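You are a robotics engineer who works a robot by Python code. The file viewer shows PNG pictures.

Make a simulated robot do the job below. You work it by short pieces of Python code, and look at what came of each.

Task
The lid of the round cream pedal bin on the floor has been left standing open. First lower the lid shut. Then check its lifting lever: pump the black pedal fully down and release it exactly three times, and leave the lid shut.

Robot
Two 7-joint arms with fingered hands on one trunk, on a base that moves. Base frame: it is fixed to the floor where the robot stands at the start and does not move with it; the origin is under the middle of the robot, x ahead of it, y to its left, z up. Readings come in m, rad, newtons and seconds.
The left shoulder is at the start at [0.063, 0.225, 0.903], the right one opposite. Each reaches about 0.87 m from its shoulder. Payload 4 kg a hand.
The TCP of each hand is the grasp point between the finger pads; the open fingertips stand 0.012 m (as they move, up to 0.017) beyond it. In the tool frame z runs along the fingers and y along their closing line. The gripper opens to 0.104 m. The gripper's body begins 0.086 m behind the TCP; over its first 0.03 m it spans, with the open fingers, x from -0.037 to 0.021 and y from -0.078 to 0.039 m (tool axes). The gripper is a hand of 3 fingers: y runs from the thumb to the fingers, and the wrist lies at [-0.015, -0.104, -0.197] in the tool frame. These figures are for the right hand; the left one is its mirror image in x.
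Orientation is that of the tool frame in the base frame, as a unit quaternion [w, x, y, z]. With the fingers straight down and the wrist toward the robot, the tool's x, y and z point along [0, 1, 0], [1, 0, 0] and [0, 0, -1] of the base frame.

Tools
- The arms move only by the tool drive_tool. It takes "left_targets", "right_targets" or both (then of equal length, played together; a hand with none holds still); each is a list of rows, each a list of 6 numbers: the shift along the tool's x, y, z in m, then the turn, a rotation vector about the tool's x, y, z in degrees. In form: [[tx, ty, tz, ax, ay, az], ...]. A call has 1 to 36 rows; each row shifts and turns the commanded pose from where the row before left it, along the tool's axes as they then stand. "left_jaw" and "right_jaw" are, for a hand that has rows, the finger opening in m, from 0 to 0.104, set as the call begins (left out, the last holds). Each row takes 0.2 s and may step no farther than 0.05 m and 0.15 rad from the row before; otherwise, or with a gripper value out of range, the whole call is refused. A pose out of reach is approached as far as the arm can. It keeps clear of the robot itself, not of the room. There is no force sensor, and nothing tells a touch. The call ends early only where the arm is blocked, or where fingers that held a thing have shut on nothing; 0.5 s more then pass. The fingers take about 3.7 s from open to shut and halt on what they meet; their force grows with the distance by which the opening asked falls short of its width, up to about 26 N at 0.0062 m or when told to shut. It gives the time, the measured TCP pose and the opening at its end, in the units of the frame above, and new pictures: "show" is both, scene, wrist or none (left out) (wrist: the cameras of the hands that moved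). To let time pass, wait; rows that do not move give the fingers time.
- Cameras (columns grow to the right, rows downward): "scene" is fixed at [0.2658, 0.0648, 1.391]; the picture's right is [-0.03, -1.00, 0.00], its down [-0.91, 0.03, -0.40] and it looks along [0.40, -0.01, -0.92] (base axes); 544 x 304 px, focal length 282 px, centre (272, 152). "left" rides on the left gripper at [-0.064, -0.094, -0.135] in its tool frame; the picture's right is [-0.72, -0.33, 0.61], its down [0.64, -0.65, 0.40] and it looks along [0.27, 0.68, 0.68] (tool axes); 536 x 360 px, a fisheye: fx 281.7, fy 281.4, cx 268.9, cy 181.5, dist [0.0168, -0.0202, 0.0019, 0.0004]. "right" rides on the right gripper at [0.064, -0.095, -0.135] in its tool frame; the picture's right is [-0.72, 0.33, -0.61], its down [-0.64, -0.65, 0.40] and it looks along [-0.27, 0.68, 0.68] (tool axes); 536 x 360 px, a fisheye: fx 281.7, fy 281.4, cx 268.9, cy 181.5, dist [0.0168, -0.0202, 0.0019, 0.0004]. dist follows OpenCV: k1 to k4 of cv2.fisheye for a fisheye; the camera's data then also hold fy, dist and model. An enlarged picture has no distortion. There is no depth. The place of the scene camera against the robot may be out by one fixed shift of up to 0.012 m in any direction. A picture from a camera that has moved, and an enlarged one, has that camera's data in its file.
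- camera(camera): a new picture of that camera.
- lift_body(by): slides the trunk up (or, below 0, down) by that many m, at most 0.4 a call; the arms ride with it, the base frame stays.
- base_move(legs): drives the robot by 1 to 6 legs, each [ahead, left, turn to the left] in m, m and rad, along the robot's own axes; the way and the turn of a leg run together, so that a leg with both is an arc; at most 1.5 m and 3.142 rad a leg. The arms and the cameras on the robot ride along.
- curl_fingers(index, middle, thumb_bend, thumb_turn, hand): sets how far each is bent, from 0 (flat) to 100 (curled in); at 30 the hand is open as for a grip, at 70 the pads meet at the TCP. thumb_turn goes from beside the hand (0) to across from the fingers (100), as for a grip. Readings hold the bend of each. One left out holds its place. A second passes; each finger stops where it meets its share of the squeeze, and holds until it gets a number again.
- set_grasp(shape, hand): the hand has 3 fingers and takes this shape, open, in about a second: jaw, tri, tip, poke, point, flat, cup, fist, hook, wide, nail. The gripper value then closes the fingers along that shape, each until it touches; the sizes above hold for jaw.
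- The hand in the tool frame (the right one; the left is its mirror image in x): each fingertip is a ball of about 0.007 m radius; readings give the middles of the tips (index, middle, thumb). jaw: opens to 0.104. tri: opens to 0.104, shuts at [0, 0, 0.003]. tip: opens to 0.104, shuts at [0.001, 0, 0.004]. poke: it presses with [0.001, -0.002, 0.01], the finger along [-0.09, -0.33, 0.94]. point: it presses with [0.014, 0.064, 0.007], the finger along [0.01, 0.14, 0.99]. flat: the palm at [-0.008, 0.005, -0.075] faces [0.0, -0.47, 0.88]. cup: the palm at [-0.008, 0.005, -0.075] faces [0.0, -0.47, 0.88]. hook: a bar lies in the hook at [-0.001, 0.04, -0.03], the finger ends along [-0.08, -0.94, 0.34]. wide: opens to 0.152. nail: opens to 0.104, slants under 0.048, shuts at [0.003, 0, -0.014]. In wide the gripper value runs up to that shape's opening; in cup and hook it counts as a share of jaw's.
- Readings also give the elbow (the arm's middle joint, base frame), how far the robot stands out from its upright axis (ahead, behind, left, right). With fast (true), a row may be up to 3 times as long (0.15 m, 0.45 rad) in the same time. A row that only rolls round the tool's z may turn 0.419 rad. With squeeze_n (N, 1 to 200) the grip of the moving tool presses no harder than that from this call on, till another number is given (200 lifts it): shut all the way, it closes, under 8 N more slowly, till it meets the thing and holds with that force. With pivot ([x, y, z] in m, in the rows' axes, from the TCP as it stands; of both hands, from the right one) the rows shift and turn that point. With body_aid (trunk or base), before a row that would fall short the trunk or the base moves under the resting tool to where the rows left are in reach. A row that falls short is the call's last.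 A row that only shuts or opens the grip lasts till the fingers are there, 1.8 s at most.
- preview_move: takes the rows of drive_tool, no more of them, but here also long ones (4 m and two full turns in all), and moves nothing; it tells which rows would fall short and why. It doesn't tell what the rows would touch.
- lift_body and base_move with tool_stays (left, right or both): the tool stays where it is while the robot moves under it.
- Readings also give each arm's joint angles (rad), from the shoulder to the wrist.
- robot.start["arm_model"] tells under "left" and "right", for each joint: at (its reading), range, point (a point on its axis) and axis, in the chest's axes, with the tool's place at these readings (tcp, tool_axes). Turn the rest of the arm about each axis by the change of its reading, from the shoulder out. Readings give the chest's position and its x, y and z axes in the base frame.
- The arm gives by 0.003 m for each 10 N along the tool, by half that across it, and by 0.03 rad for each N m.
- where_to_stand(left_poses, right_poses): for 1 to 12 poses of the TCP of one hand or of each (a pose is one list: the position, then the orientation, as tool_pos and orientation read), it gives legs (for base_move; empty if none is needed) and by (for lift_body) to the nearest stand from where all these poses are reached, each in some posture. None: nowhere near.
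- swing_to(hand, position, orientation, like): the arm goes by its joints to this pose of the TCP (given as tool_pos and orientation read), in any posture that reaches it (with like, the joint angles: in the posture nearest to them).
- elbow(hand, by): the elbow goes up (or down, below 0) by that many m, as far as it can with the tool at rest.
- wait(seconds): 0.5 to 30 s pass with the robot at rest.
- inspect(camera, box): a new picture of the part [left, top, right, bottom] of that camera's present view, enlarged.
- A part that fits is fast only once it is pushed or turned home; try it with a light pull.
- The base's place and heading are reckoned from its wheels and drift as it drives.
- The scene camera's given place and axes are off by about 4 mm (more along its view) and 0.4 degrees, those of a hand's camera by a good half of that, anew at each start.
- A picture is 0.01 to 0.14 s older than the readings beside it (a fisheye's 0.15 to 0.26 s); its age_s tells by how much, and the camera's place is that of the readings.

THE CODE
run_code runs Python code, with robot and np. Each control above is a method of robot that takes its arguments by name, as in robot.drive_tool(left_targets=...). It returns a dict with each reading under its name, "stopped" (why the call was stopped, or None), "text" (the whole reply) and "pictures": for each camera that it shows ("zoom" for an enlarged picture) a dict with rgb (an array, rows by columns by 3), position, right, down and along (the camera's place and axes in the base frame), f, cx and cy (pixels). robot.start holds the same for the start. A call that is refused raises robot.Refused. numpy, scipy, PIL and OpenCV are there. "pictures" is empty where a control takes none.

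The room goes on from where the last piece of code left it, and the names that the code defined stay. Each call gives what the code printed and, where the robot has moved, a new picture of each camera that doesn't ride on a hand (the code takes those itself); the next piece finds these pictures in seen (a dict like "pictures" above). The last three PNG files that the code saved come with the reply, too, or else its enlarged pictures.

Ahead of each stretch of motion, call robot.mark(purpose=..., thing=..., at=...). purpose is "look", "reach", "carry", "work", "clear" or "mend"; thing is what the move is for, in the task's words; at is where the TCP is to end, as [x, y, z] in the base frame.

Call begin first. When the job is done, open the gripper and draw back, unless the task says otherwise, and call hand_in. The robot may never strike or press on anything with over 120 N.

Request:
begin()

```text
The code runs in /workdir/runs/start0.
time_s: 0.0
left_tool_pos: [0.4405, 0.2991, 0.8027]
left_orientation: [0.0, 0.707, 0.707, 0.0]
left_finger_gap: 0.1033
left_shape: jaw
left_bend: [30.0, 30.0, 30.0, 97.0]
left_fingertips: [[-0.0061, 0.058, 0.0029], [0.0109, 0.0592, 0.0038], [0.0004, -0.0599, 0.0014]]
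left_joint angles: [-0.368, 1.894, 0.604, 2.346, 1.445, -1.086, 0.956]
left_elbow: [0.0907, 0.5227, 1.007]
right_tool_pos: [0.4782, -0.1779, 0.837]
right_orientation: [-0.001, 0.707, 0.707, -0.001]
right_finger_gap: 0.1034
right_shape: jaw
right_bend: [30.0, 30.0, 30.0, 97.0]
right_fingertips: [[0.0063, 0.0577, 0.0032], [-0.0113, 0.0584, 0.0043], [0.0003, -0.0596, 0.0015]]
right_joint angles: [1.087, 1.215, -0.541, 2.321, -1.908, 1.742, -1.95]
right_elbow: [0.2864, -0.4788, 0.9132]
trunk travel left (down, up): [-0.317, 0.623]
robot x, y, heading: [0.0029, -0.0031, 0.002]
stands out: [0.554, 0.341, 0.604, 0.549]
chest position: [0.0019, 0.0005, 0.8998]
chest axes: [[1.0, 0.0, -0.0019], [0.0, 1.0, -0.0004], [0.0019, 0.0004, 1.0]]
at 0 s; pictures: scene
```

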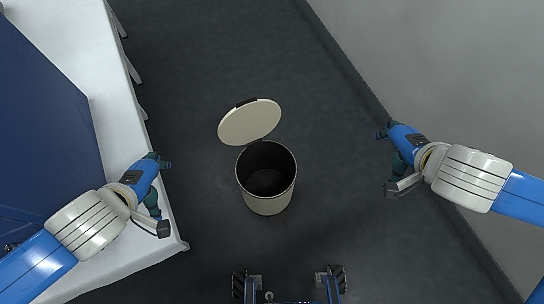

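```python
import json
from PIL import Image
print({k:v for k,v in robot.start.items() if k not in ('pictures','text')})
p=robot.start['pictures']['scene']
print({k:v for k,v in p.items() if k!='rgb'})
z=robot.inspect(camera='scene', box=[190,80,340,230])
z0=z['pictures']['zoom']
print({k:v for k,v in z0.items() if k!='rgb'}, z0['rgb'].shape)
Image.fromarray(z0['rgb']).save('z0.png')
l0=robot.camera(camera='left')['pictures']['left']
r0=robot.camera(camera='right')['pictures']['right']
Image.fromarray(l0['rgb']).resize((1072,720)).save('l0.png')
Image.fromarray(r0['rgb']).resize((1072,720)).save('r0.png')
print({k:v for k,v in l0.items() if k!='rgb'})
print({k:v for k,v in r0.items() if k!='rgb'})
```

```text
{'stopped': None, 'time_s': 0.0, 'left_tool_pos': [0.4405, 0.2991, 0.8027], 'left_orientation': [0.0, 0.707, 0.707, 0.0], 'left_finger_gap': 0.1033, 'left_shape': 'jaw', 'left_bend': [30.0, 30.0, 30.0, 97.0], 'left_fingertips': [[-0.0061, 0.058, 0.0029], [0.0109, 0.0592, 0.0038], [0.0004, -0.0599, 0.0014]], 'left_joint angles': [-0.368, 1.894, 0.604, 2.346, 1.445, -1.086, 0.956], 'left_elbow': [0.0907, 0.5227, 1.007], 'right_tool_pos': [0.4782, -0.1779, 0.837], 'right_orientation': [-0.001, 0.707, 0.707, -0.001], 'right_finger_gap': 0.1034, 'right_shape': 'jaw', 'right_bend': [30.0, 30.0, 30.0, 97.0], 'right_fingertips': [[0.0063, 0.0577, 0.0032], [-0.0113, 0.0584, 0.0043], [0.0003, -0.0596, 0.0015]], 'right_joint angles': [1.087, 1.215, -0.541, 2.321, -1.908, 1.742, -1.95], 'right_elbow': [0.2864, -0.4788, 0.9132], 'trunk travel left (down, up)': [-0.317, 0.623], 'robot x, y, heading': [0.0029, -0.0031, 0.002], 'stands out': [0.554, 0.341, 0.604, 0.549], 'chest position': [0.0019, 0.0005, 0.8998], 'chest axes': [[1.0, 0.0, -0.0019], [0.0, 1.0, -0.0004], [0.0019, 0.0004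, 1.0]], 'arm_model': {'left': {'at': [-0.36809, 1.89368, 0.60388, 2.34607, 1.44461, -1.08542, 0.95557], 'range': [[-1.15192, 2.96706], [-0.40143, 2.56563], [-2.56563, 2.56563], [0.03491, 2.51327], [-2.86234, 2.86234], [-2.00713, 2.00713], [-3.00197, 3.00197]], 'point': [[0.0683, 0.1546, 0.0011], [0.0609, 0.2242, 0.0024], [0.0616, 0.3153, 0.0328], [0.0925, 0.5253, 0.1102], [0.1836, 0.47, 0.1151], [0.3334, 0.3128, 0.1013], [0.3667, 0.3129, 0.0575]], 'axis': [[0.0006, -0.9552, -0.2959], [0.9336, 0.1065, -0.342], [-0.0076, -0.9486, -0.3163], [0.2353, 0.3057, -0.9226], [-0.6888, 0.7222, 0.0636], [-0.6506, -0.5771, -0.4936], [-0.6042, -0.0005, 0.7969]], 'slides': [False, False, False, False, False, False, False], 'tcp': [0.4385, 0.2978, -0.0957], 'tool_axes': [[-0.0003, 1.0, 0.0004], [1.0, 0.0003, 0.0029], [0.0029, 0.0004, -1.0]]}, 'right': {'at': [1.08804, 1.21562, -0.54175, 2.32042, -1.9073, 1.74097, -1.94901], 'range': [[-1.15192, 2.96706], [-0.40143, 2.56563], [-2.56563, 2.56563], [0.03491, 2.51327], [-2.86234, 2.86234], [-2.00713, 2.00713], [-3.00197, 3.00197]], 'point': [[0.0683, -0.1554, 0.0009], [0.0866, -0.2221, 0.0115], [0.1384, -0.3029, 0.0081], [0.2821, -0.4772, 0.0138], [0.3287, -0.3923, 0.0587], [0.3696, -0.1931, 0.136], [0.4028, -0.1931, 0.0921]], 'axis': [[-0.0006, -0.9555, 0.2951], [-0.4626, -0.2614, -0.8472], [0.5398, -0.8411, -0.0352], [-0.3641, -0.271, 0.8911], [0.1877, 0.9157, 0.3552], [-0.7408, 0.3695, -0.561], [0.6038, 0.0004, -0.7971]], 'slides': [False, False, False, False, False, False, False], 'tcp': [0.4745, -0.1779, -0.061], 'tool_axes': [[-0.0001, 1.0, 0.0005], [1.0, 0.0001, 0.0025], [0.0025, 0.0005, -1.0]]}}}
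{'position': array([0.2658, 0.0648, 1.391 ]), 'right': array([-0.0327, -0.9995,  0.    ]), 'down': array([-0.9147,  0.0299, -0.4031]), 'along': array([ 0.4028, -0.0132, -0.9152]), 'f': 282.1, 'cx': 272.0, 'cy': 152.0, 'age_s': 0.048}
{'position': array([0.2658, 0.0648, 1.391 ]), 'right': array([-0.0327, -0.9995,  0.    ]), 'down': array([-0.9147,  0.0299, -0.4031]), 'along': array([ 0.4028, -0.0132, -0.9152]), 'f': 571.7, 'cx': 286.2, 'cy': 145.9, 'age_s': 0.048} (304, 544, 3)
{'position': array([0.3459, 0.2344, 0.9383]), 'right': array([-0.3267, -0.7179, -0.6147]), 'down': array([-0.6531,  0.6416, -0.4023]), 'along': array([ 0.6832,  0.27  , -0.6784]), 'f': 281.7, 'cx': 268.9, 'cy': 181.5, 'fy': 281.4, 'dist': array([ 0.0168, -0.0202,  0.0019,  0.0004]), 'model': 'fisheye', 'age_s': 0.217}
{'position': array([ 0.3842, -0.1117,  0.9738]), 'right': array([ 0.3245, -0.7196,  0.614 ]), 'down': array([-0.6541, -0.6395, -0.404 ]), 'along': array([ 0.6834, -0.2706, -0.6781]), 'f': 281.7, 'cx': 268.9, 'cy': 181.5, 'fy': 281.4, 'dist': array([ 0.0168, -0.0202,  0.0019,  0.0004]), 'model': 'fisheye', 'age_s': 0.214}
at 0 s; pictures: z0.png, l0.png, r0.png
```

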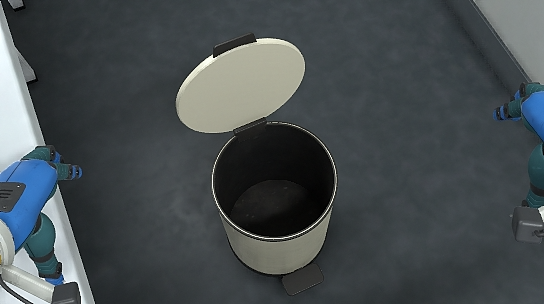

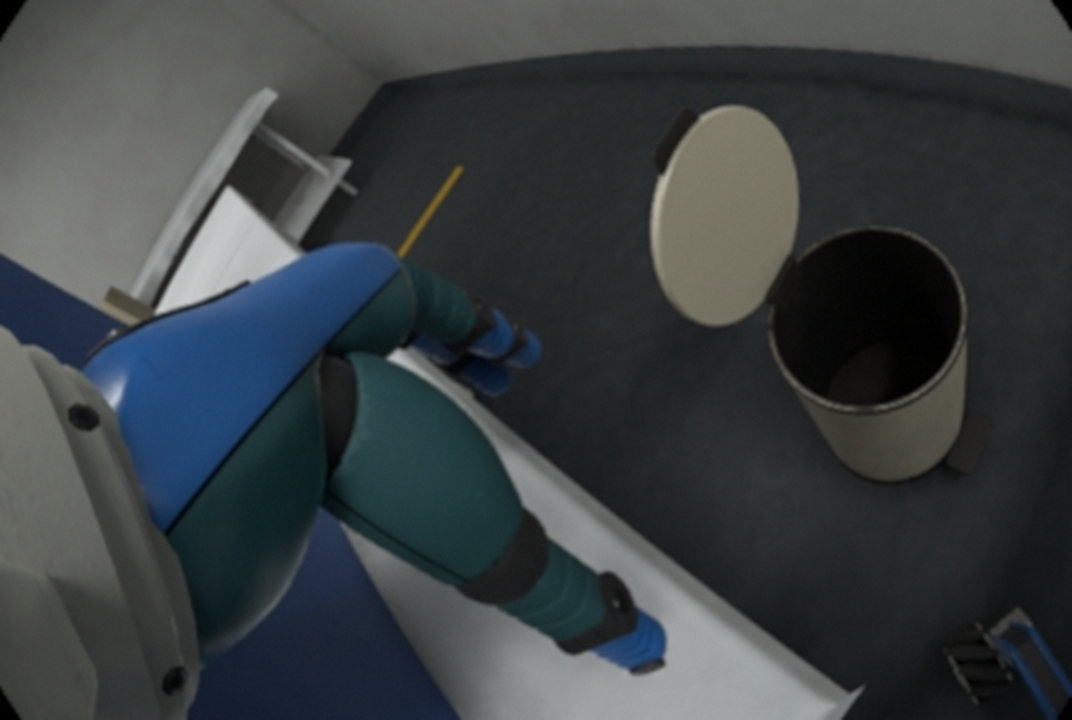

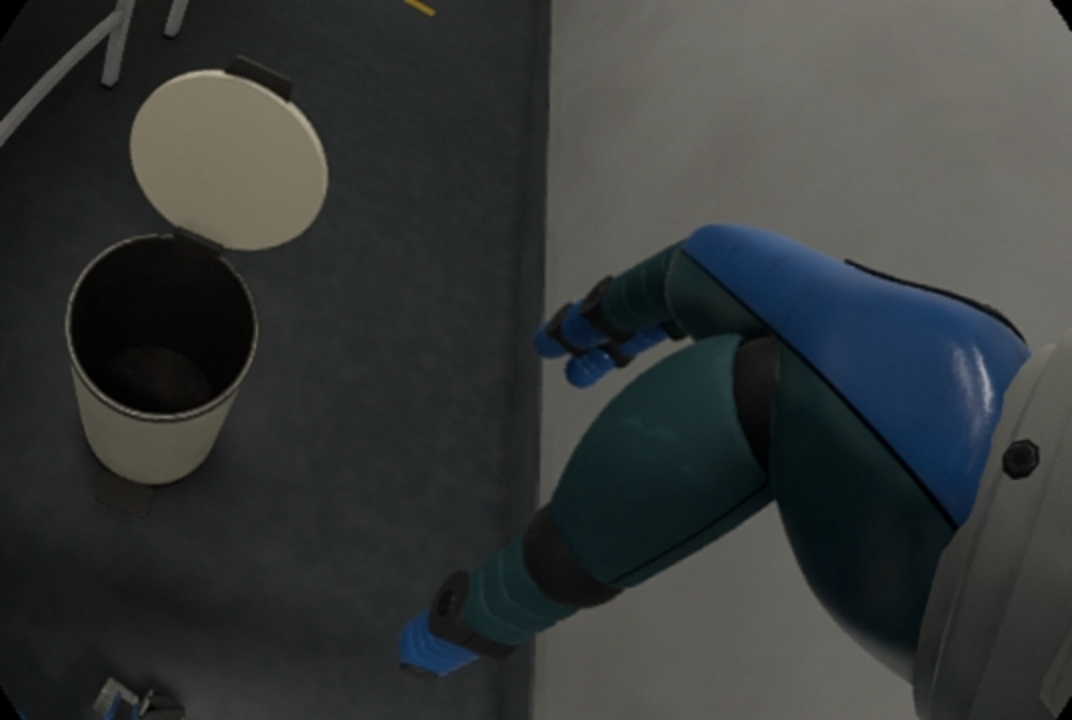

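```python
import cv2
def zoom(cam, box, name=None, gain=1.0, gamma=1.0, s=2):
    z=robot.inspect(camera=cam, box=box)['pictures']['zoom']
    if name: save(z,name,gain,gamma,s)
    return z
def save(z,name,gain=1.0,gamma=1.0,s=2):
    a=z['rgb'].astype(float)/255
    a=np.clip(a*gain,0,1)**gamma
    im=Image.fromarray((a*255).astype(np.uint8))
    im.resize((im.width*s,im.height*s),Image.BICUBIC).save(name)
zs=zoom('scene',[215,130,325,230],'zs.png',1.2,0.7)
zl=zoom('left',[370,100,520,250],'zl.png',1.3,0.7)
zr=zoom('right',[20,100,150,270],'zr.png',1.3,0.7)
for z in (zs,zl,zr): print({k:v for k,v in z.items() if k!='rgb'}, z['rgb'].shape)
```

```text
{'position': array([0.2658, 0.0648, 1.391 ]), 'right': array([-0.0327, -0.9995,  0.    ]), 'down': array([-0.9147,  0.0299, -0.4031]), 'along': array([ 0.4028, -0.0132, -0.9152]), 'f': 857.5, 'cx': 278.1, 'cy': 66.9, 'age_s': 0.048} (304, 544, 3)
{'position': array([0.3459, 0.2344, 0.9383]), 'right': array([-0.3267, -0.7179, -0.6147]), 'down': array([-0.6531,  0.6416, -0.4023]), 'along': array([ 0.6832,  0.27  , -0.6784]), 'f': 583.4, 'cx': -218.6, 'cy': 288.8, 'age_s': 0.217} (536, 536, 3)
{'position': array([ 0.3842, -0.1117,  0.9738]), 'right': array([ 0.3245, -0.7196,  0.614 ]), 'down': array([-0.6541, -0.6395, -0.404 ]), 'along': array([ 0.6834, -0.2706, -0.6781]), 'f': 613.6, 'cx': 798.7, 'cy': 255.6, 'age_s': 0.214} (536, 536, 3)
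at 0 s; pictures: zs.png, zl.png, zr.png
```

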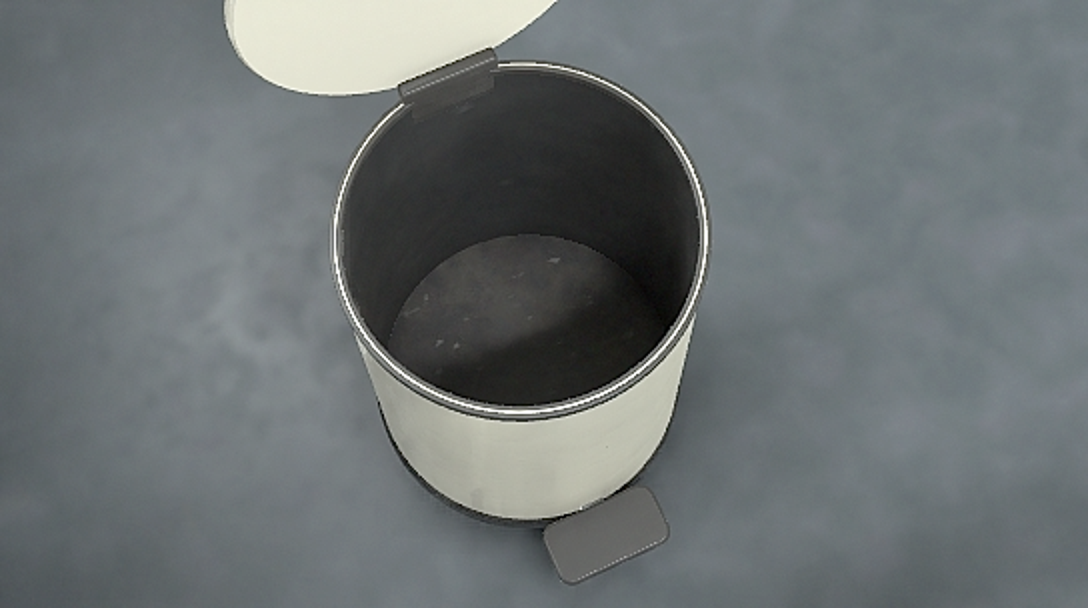

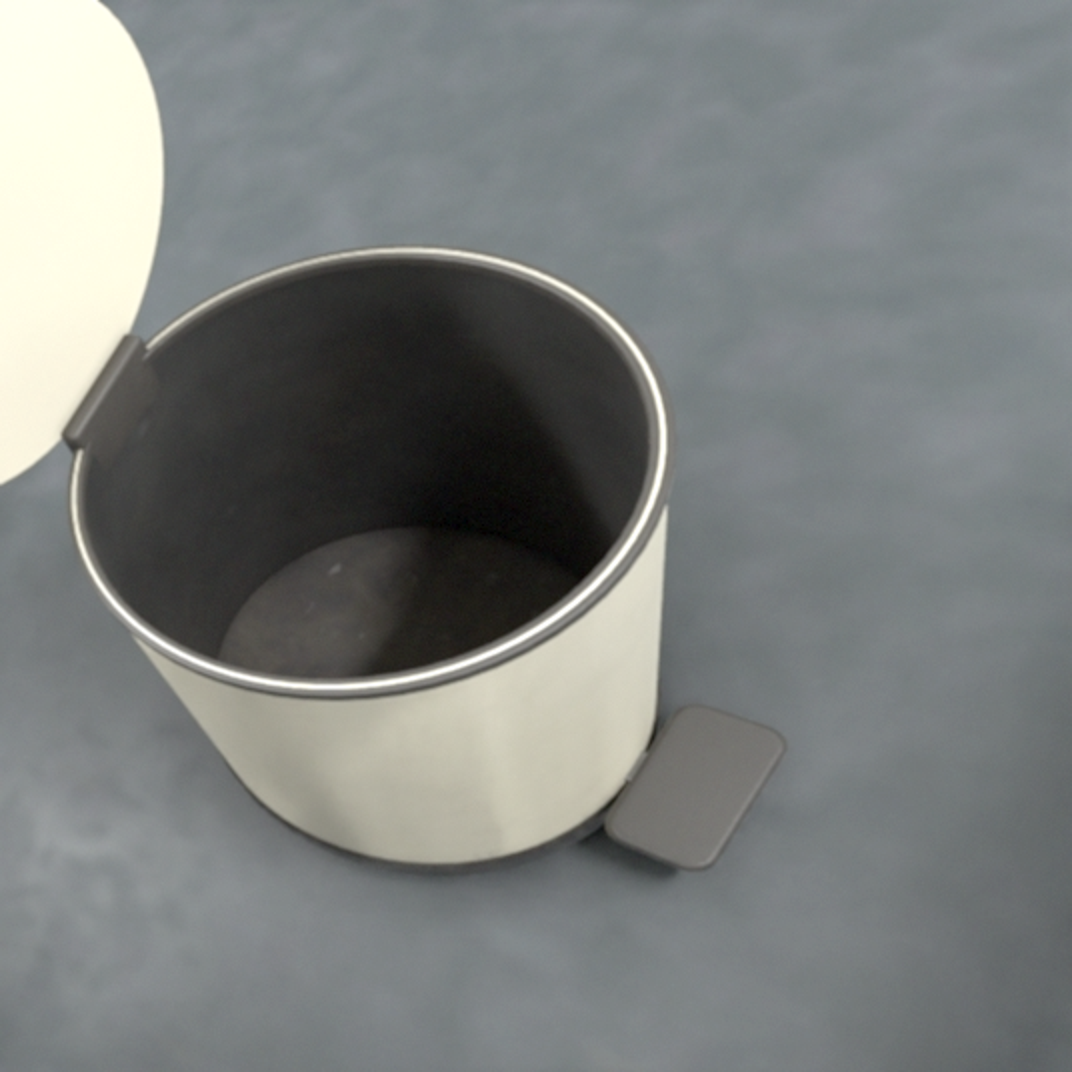

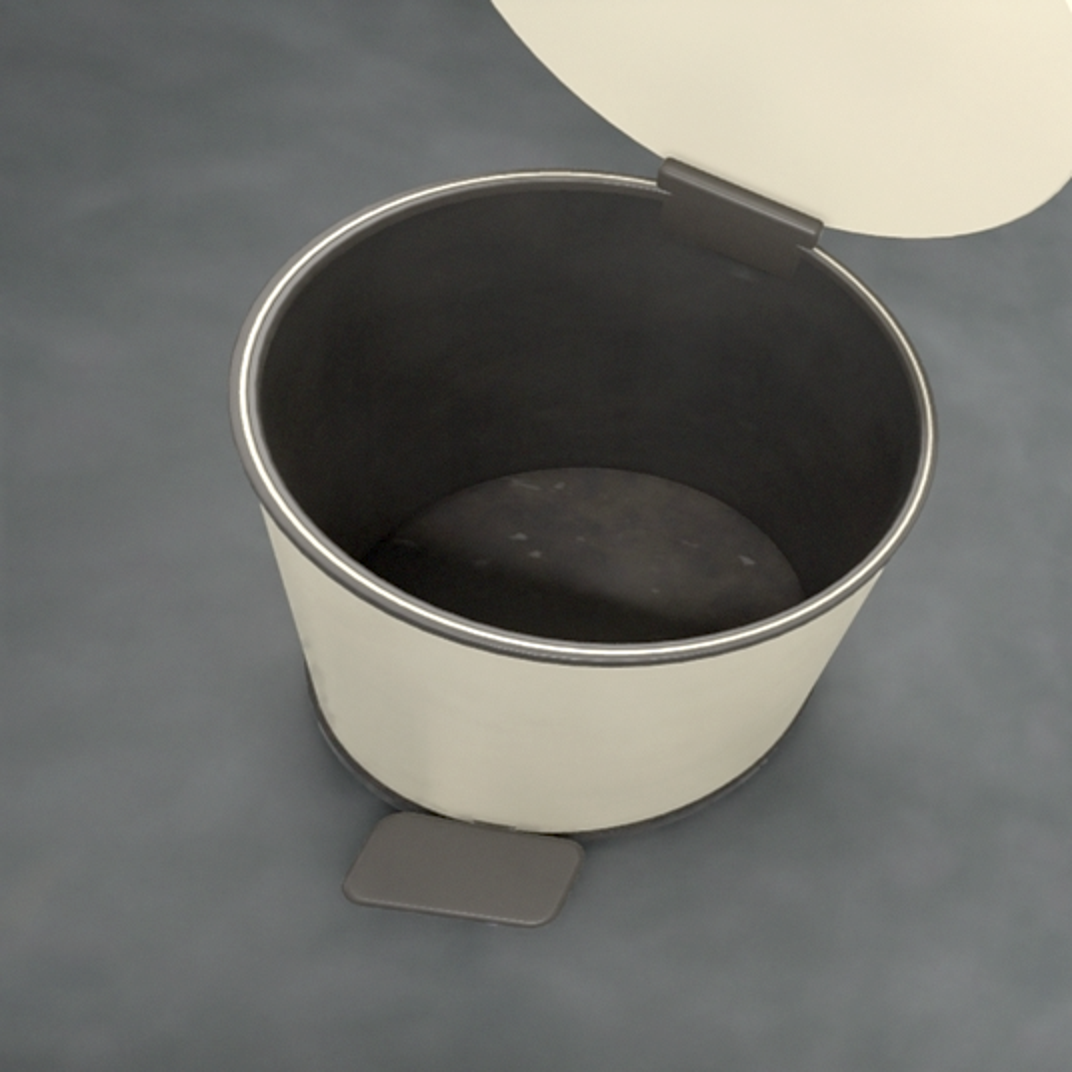

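```python
zs2=zoom('scene',[205,88,295,155],'zs2.png',1.0,0.8)
zl2=zoom('left',[310,40,420,175],'zl2.png',1.0,0.8)
zr2=zoom('right',[55,15,175,135],'zr2.png',1.0,0.8)
def ray(z,u,v,s=2):
    u=(u+0.5)/s-0.5; v=(v+0.5)/s-0.5
    d=z['along']+z['right']*(u-z['cx'])/z['f']+z['down']*(v-z['cy'])/z['f']
    return z['position'], d/np.linalg.norm(d)
def proj(z,P,s=2):
    P=np.atleast_2d(P)-z['position']
    w=P@z['along']
    u=z['cx']+z['f']*(P@z['right'])/w; v=z['cy']+z['f']*(P@z['down'])/w
    return np.c_[(u+0.5)*s-0.5,(v+0.5)*s-0.5]
def tri(obs):
    A=np.zeros((3,3));b=np.zeros(3);rs=[]
    for z,u,v in obs:
        o,d=ray(z,u,v); M=np.eye(3)-np.outer(d,d);A+=M;b+=M@o;rs.append((o,M))
    P=np.linalg.solve(A,b)
    return P.round(4),[round(float(np.linalg.norm(M@(P-o))),4) for o,M in rs]
print('hingeL',tri([(zs,400,90),(zl,70,438),(zr,664,167)]))
print('hingeR',tri([(zs,494,53),(zl,136,340),(zr,820,228)]))
print('pedal front left',tri([(zs,566,587),(zl,706,874),(zr,337,901)]))
print('pedal front right',tri([(zs,673,537),(zl,792,736),(zr,549,927)]))
print('pedal back left',tri([(zs,540,527),(zl,598,832),(zr,386,811)]))
print('pedal back right',tri([(zs,646,482),(zl,686,700),(zr,588,841)]))
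```

```text
hingeL (array([0.7513, 0.1565, 0.36  ]), [0.005, 0.005, 0.0033])
hingeR (array([0.7779, 0.0946, 0.3581]), [0.0056, 0.0066, 0.005])
pedal front left (array([0.4757, 0.0568, 0.0471]), [0.0064, 0.004, 0.003])
pedal front right (array([ 0.5112, -0.0269,  0.0459]), [0.0071, 0.0043, 0.004])
pedal back left (array([0.5209, 0.0759, 0.0448]), [0.0075, 0.0051, 0.0031])
pedal back right (array([ 0.554 , -0.0083,  0.0495]), [0.0068, 0.0051, 0.0046])
at 0 s; pictures: zs2.png, zl2.png, zr2.png
```

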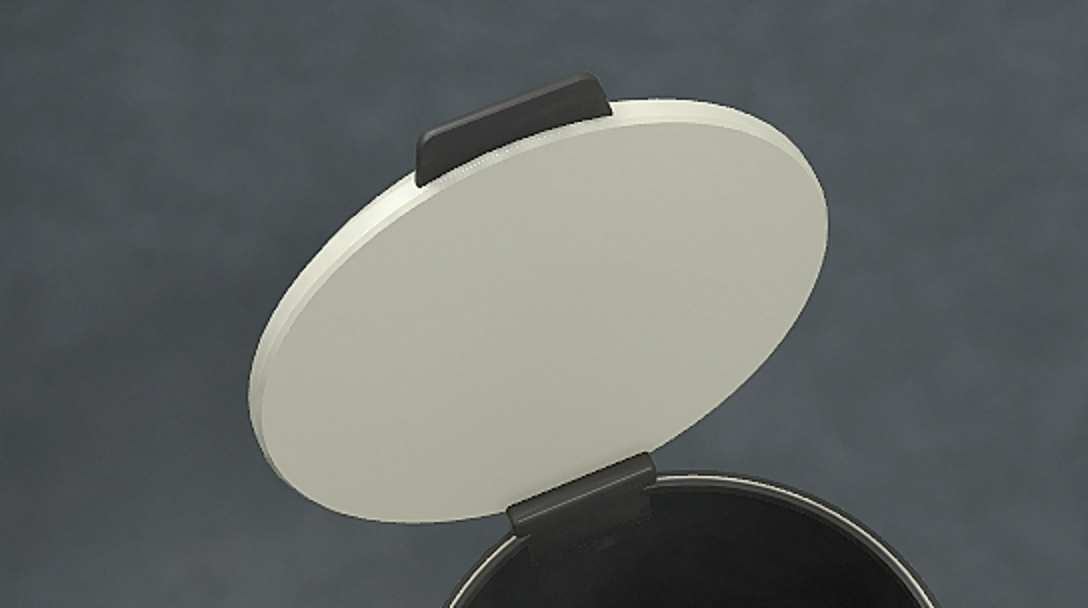

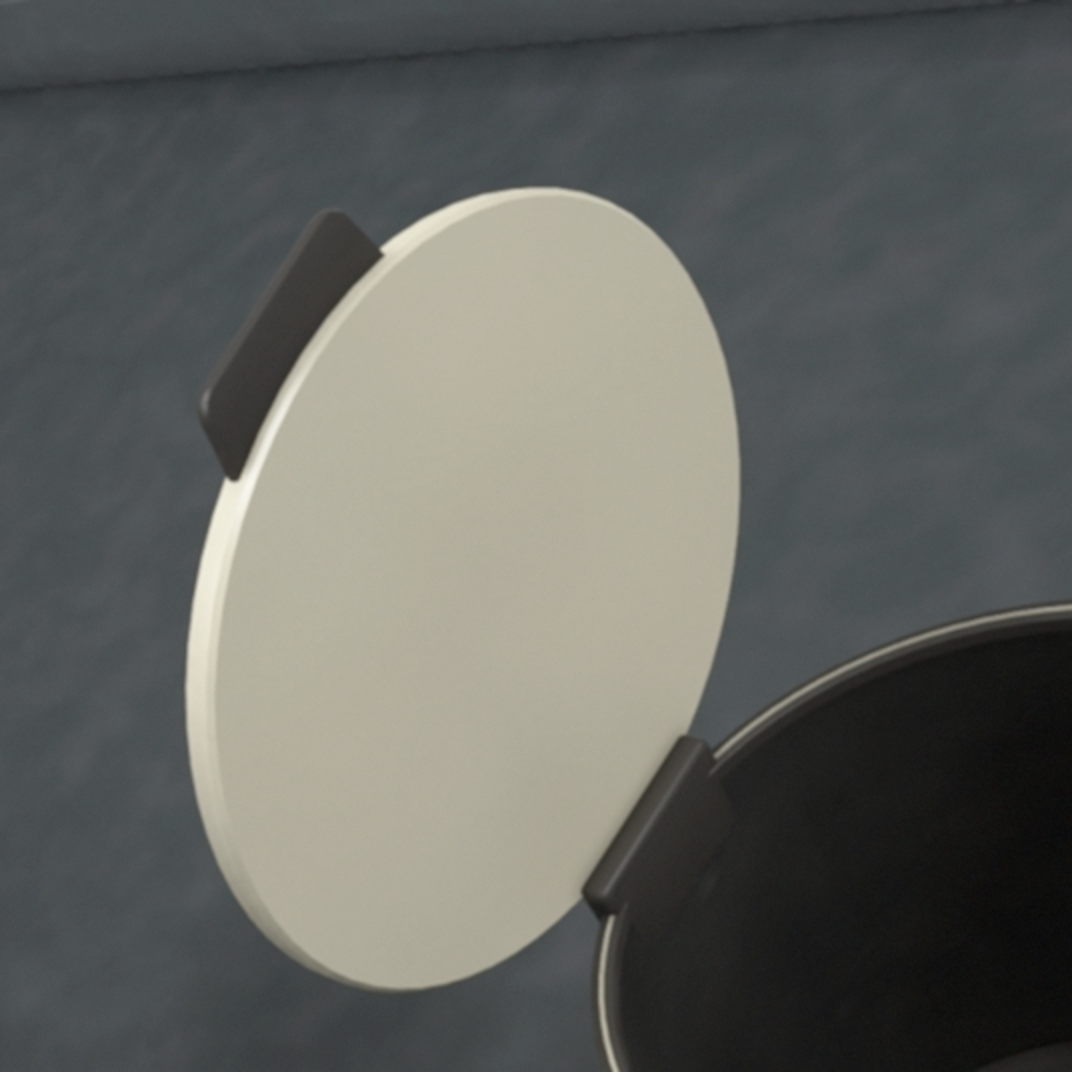

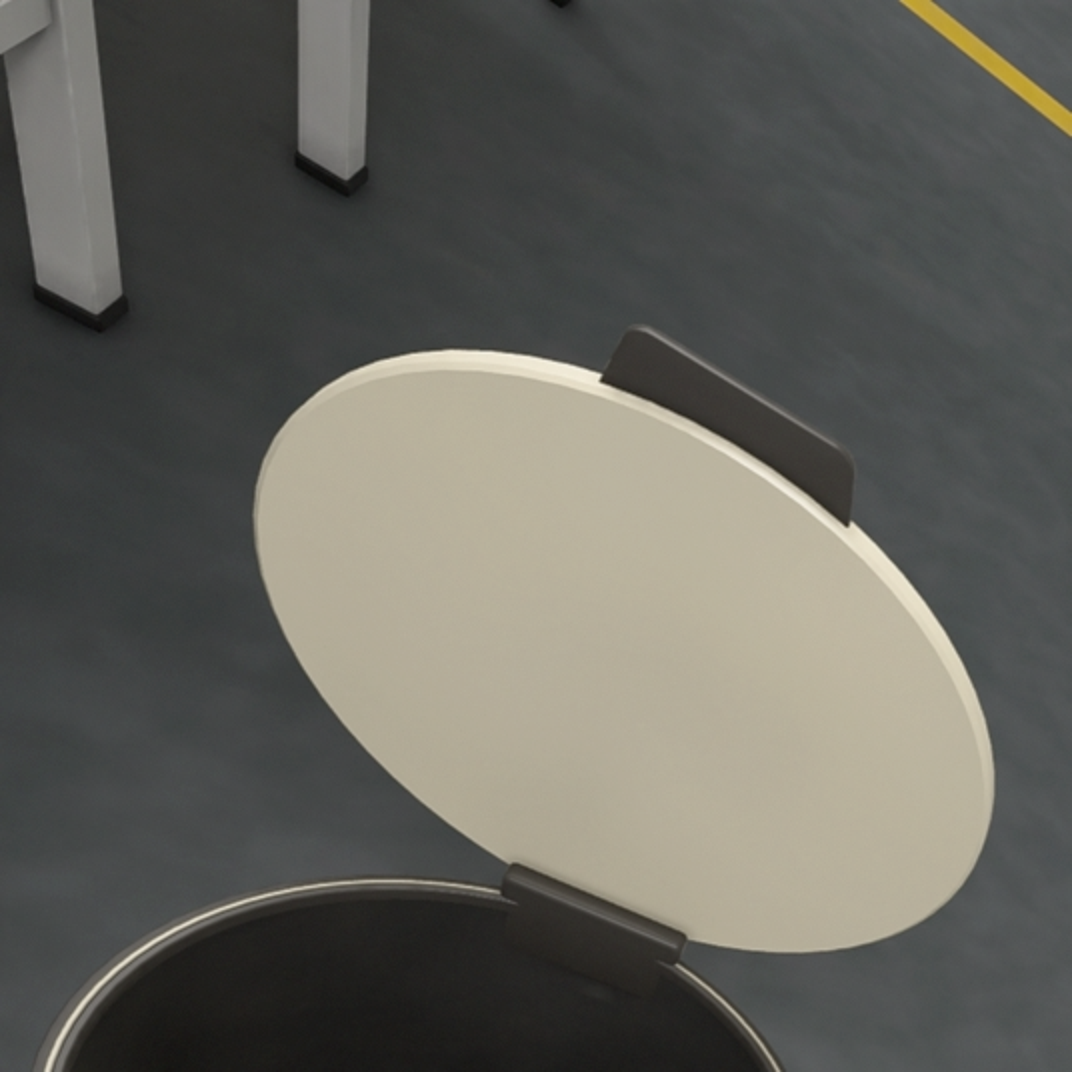

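```python
from scipy.optimize import least_squares
from scipy.spatial.transform import Rotation as Rot
pts={
'hL':[(zs,400,90),(zl,70,438),(zr,664,167),(zs2,510,514),(zl2,593,893),(zr2,509,871)],
'hR':[(zs,494,53),(zl,136,340),(zr,820,228),(zs2,652,459),(zl2,695,740),(zr2,685,938)],
'pFL':[(zs,566,587),(zl,706,874),(zr,337,901)],
'pFR':[(zs,673,537),(zl,792,736),(zr,549,927)],
'pBL':[(zs,540,527),(zl,598,832),(zr,386,811)],
'pBR':[(zs,646,482),(zl,686,700),(zr,588,841)],
'tBL':[(zs2,420,186),(zl2,236,481),(zr2,601,381)],
'tBR':[(zs2,612,114),(zl2,384,255),(zr2,848,526)],
'tTL':[(zs2,420,136),(zl2,200,404),(zr2,633,322)],
'tTR':[(zs2,594,69),(zl2,329,201),(zr2,856,455)],
'spot':[(zs,555,260),(zl,335,570),(zr,747,561)],
}
rim={'s':(zs,[(336,240),(350,172),(380,122),(540,65),(620,90),(680,150),(706,235),(690,310),(640,372),(525,412),(430,392),(365,330)]),
'l':(zl,[(74,500),(100,585),(180,655),(330,686),(480,658),(600,580),(662,440),(640,355),(560,287),(410,252),(280,273),(180,323)]),
'r':(zr,[(244,390),(280,285),(380,208),(560,177),(870,300),(928,430),(880,555),(760,626),(600,651),(450,625),(330,560),(265,475)])}
lidp={'s':(zs2,[(262,410),(285,478),(340,512),(420,522),(700,424),(770,352),(815,280),(780,148),(670,122),(540,147),(400,215),(310,298)]),
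'l':(zl2,[(216,690),(240,850),(310,957),(400,988),(500,962),(560,917),(715,650),(739,480),(710,325),(640,225),(545,194),(440,223),(330,340),(250,500)]),
'r':(zr2,[(259,520),(300,650),(400,780),(470,838),(790,952),(920,918),(985,790),(940,650),(830,525),(700,437),(560,382),(450,370),(330,397)])}
basep={'s':(zs,[(385,432),(420,485),(470,516),(520,527),(660,448)]),
'l':(zl,[(260,803),(330,848),(440,873),(530,860),(590,833)]),
'r':(zr,[(318,715),(350,768),(400,808),(620,838),(700,812),(770,760)])}
def camid(z):
    return 0 if z['position'][2]>1.3 else (1 if z['position'][1]>0 else 2)
def adj(z,c):
    k=camid(z); R=Rot.from_rotvec(c[k,3:]).as_matrix()
    w=dict(z); w['position']=z['position']+c[k,:3]
    for a in ('right','down','along'): w[a]=R@z[a]
    return w
names=list(pts)
def unpack(x):
    c=x[:18].reshape(3,6); P=x[18:18+3*len(names)].reshape(-1,3); g=x[18+3*len(names):]
    return c,P,g
def res(x):
    c,P,g=unpack(x); r=[]
    r+=list(c[0,:3]/0.007)+list(c[0,3:]/0.006)
    for k in (1,2): r+=list(c[k,:3]/0.0025)+list(c[k,3:]/0.004)
    for n,p in zip(names,P):
        for z,u,v in pts[n]:
            o,d=ray(adj(z,c),u,v); r+=list(np.cross(p-o,d)/0.0015)
    cx,cy,h,R,Rb,lx,ly,lz,Rl,yaw,ang=g
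    def circ(D,C,nrm,R,sig):
        for z,ps in D.values():
            za=adj(z,c)
            for u,v in ps:
                o,d=ray(za,u,v); t=(C-o)@nrm/(d@nrm); r.append((np.linalg.norm(o+t*d-C)-R)/sig)
    circ(rim,np.array([cx,cy,h]),np.array([0,0,1.]),R,0.0012)
    circ(basep,np.array([cx,cy,0.002]),np.array([0,0,1.]),Rb,0.002)
    b=np.array([np.cos(yaw),np.sin(yaw),0])
    nrm=b*np.sin(ang)+np.array([0,0,1])*np.cos(ang)
    circ(lidp,np.array([lx,ly,lz]),nrm,Rl,0.0015)
    return np.array(r)
x0=np.r_[np.zeros(18),np.concatenate([tri(pts[n])[0] for n in names]),[0.65,0.08,0.35,0.118,0.118,0.8,0.14,0.47,0.12,0.39,1.8]]
s=least_squares(res,x0); c,P,g=unpack(s.x)
print(s.cost,len(s.fun)); print(c.round(4))
PT=dict(zip(names,P))
for n,p in PT.items(): print(n,p.round(4))
print(dict(zip('cx,cy,h,R,Rb,lx,ly,lz,Rl,yaw,ang'.split(','),g.round(4))), np.degrees(g[-2:]))
```

```text
26.284054707306407 226
[[ 0.0008  0.0054 -0.0043  0.002   0.002  -0.0036]
 [-0.0001  0.0008  0.004  -0.0001 -0.002   0.0003]
 [-0.     -0.0014 -0.0038 -0.0022  0.0004  0.0016]]
hL [0.7529 0.1578 0.3568]
hR [0.7784 0.0955 0.357 ]
pFL [0.4767 0.0578 0.0361]
pFR [ 0.5117 -0.0263  0.0393]
pBL [0.5224 0.0771 0.0333]
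pBR [ 0.5549 -0.0077  0.0426]
tBL [0.7754 0.1714 0.5923]
tBR [0.8038 0.1005 0.5926]
tTL [0.7793 0.1677 0.6178]
tTR [0.8053 0.1059 0.6182]
spot [0.7491 0.0568 0.0215]
{'cx': np.float64(0.6553), 'cy': np.float64(0.0816), 'h': np.float64(0.3445), 'R': np.float64(0.1198), 'Rb': np.float64(0.1251), 'lx': np.float64(0.7769), 'ly': np.float64(0.131), 'lz': np.float64(0.4745), 'Rl': np.float64(0.1226), 'yaw': np.float64(0.391), 'ang': np.float64(1.6468)} [22.4017147  94.35509813]
at 0 s; pictures: none, as the robot has not moved
```

```python
sc=robot.camera(camera='scene')['pictures']['scene']
save(sc,'sc.png',1.1,0.8,s=3)
za=zoom('scene',[0,120,300,304],'za.png',1.0,0.8)
zb=zoom('left',[330,240,536,360],'zb.png',1.2,0.8)
def onz(z,u,v,h,s=2):
    o,d=ray(z,u,v,s); return (o+d*(h-o[2])/d[2]).round(3)
```

```text
at 0 s; pictures: sc.png, za.png, zb.png
```

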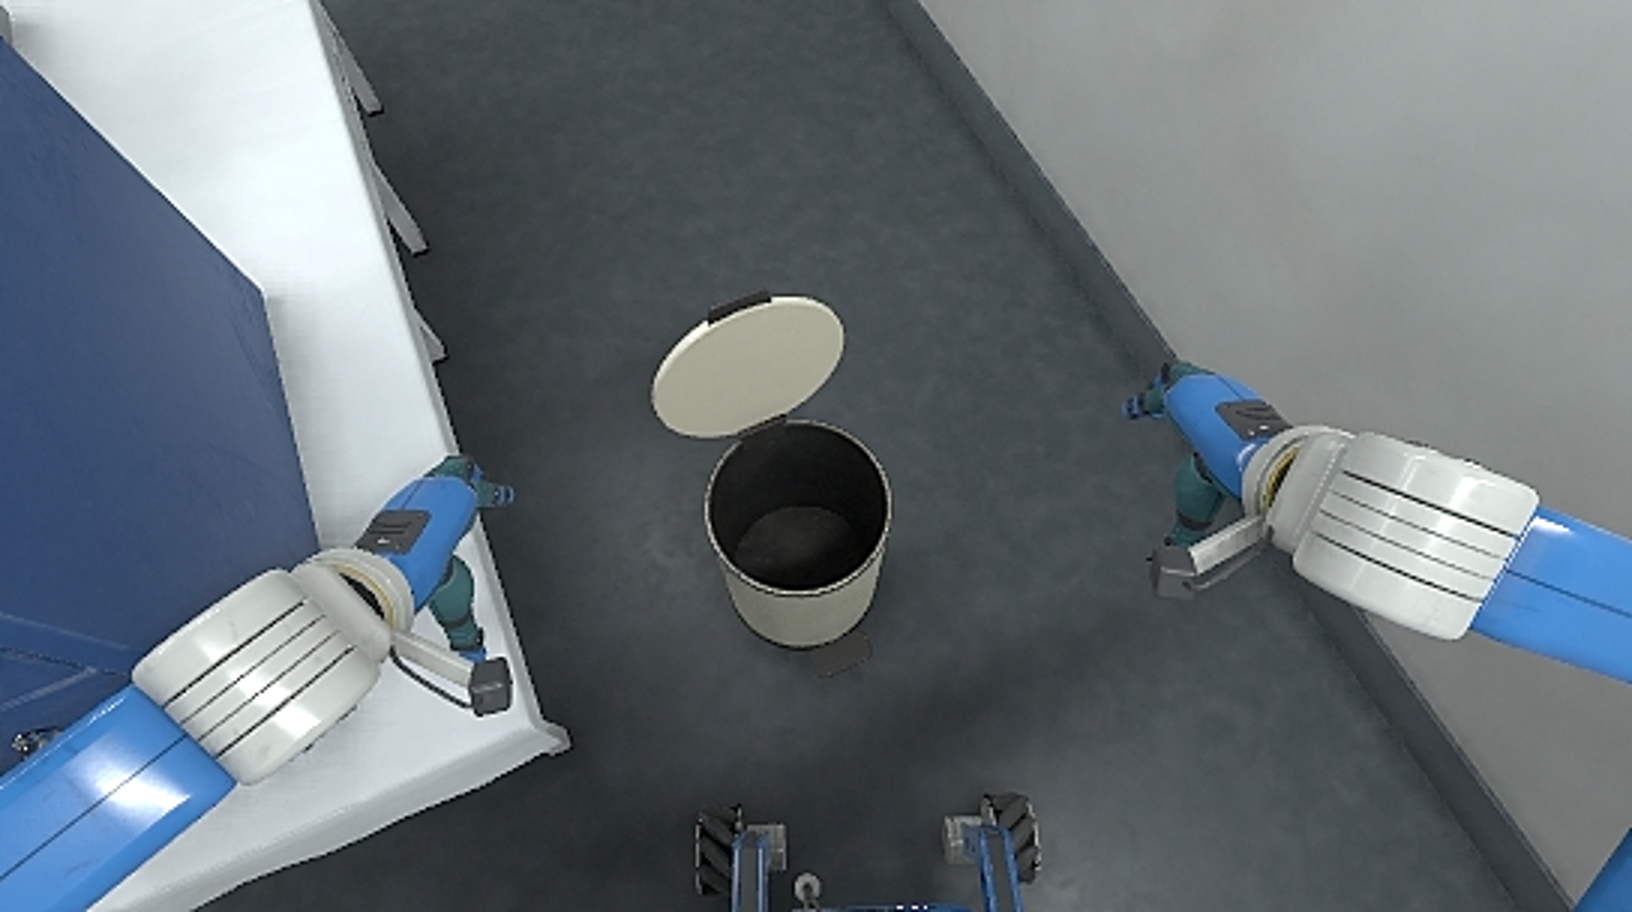

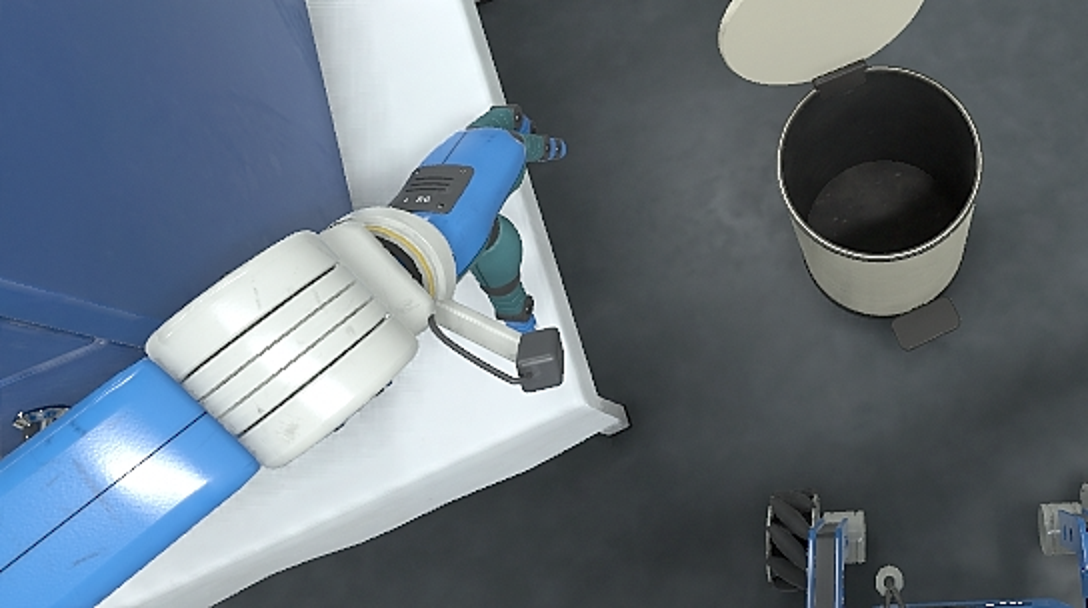

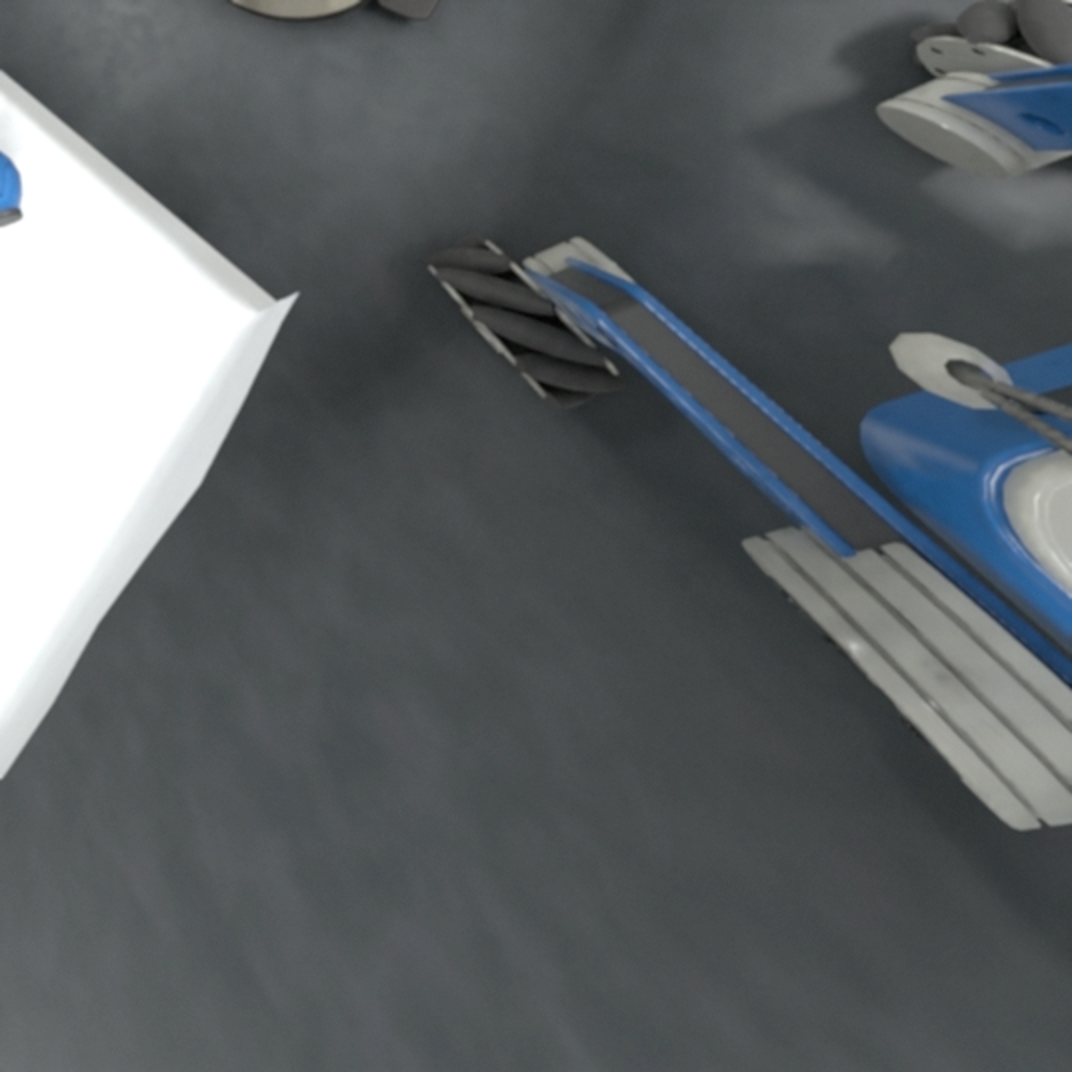

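```python
print('table corner',tri([(za,587,404),(zb,257,311)]))
for u,v in [(885,10),(1130,360),(1310,620),(1520,905)]: print('wall foot',onz(sc,u,v,0,3))
for u,v in [(568,748),(443,358),(425,252),(380,113)]: print('leg foot',onz(sc,u,v,0,3))
for u,v in [(720,805),(1010,795),(697,850),(1040,840)]: print('wheel',onz(sc,u,v,0.06,3))
zc=zoom('left',[0,0,270,200],'zc.png',1.2,0.8)
zd=zoom('left',[0,150,300,360],'zd.png',1.2,0.8)
ze=zoom('scene',[0,0,200,304],'ze.png',1.2,0.8)
```

```text
table corner (array([0.3407, 0.2728, 0.7394]), [0.0016, 0.0016])
wall foot [ 2.015 -0.152  0.   ]
wall foot [ 1.059 -0.554  0.   ]
wall foot [ 0.557 -0.761  0.   ]
wall foot [ 0.132 -0.955 -0.   ]
leg foot [0.395 0.449 0.   ]
leg foot [1.106 0.746 0.   ]
leg foot [1.354 0.818 0.   ]
leg foot [1.731 0.973 0.   ]
wheel [0.303 0.205 0.06 ]
wheel [ 0.303 -0.219  0.06 ]
wheel [0.245 0.237 0.06 ]
wheel [ 0.242 -0.254  0.06 ]
at 0 s; pictures: zc.png, zd.png, ze.png
```

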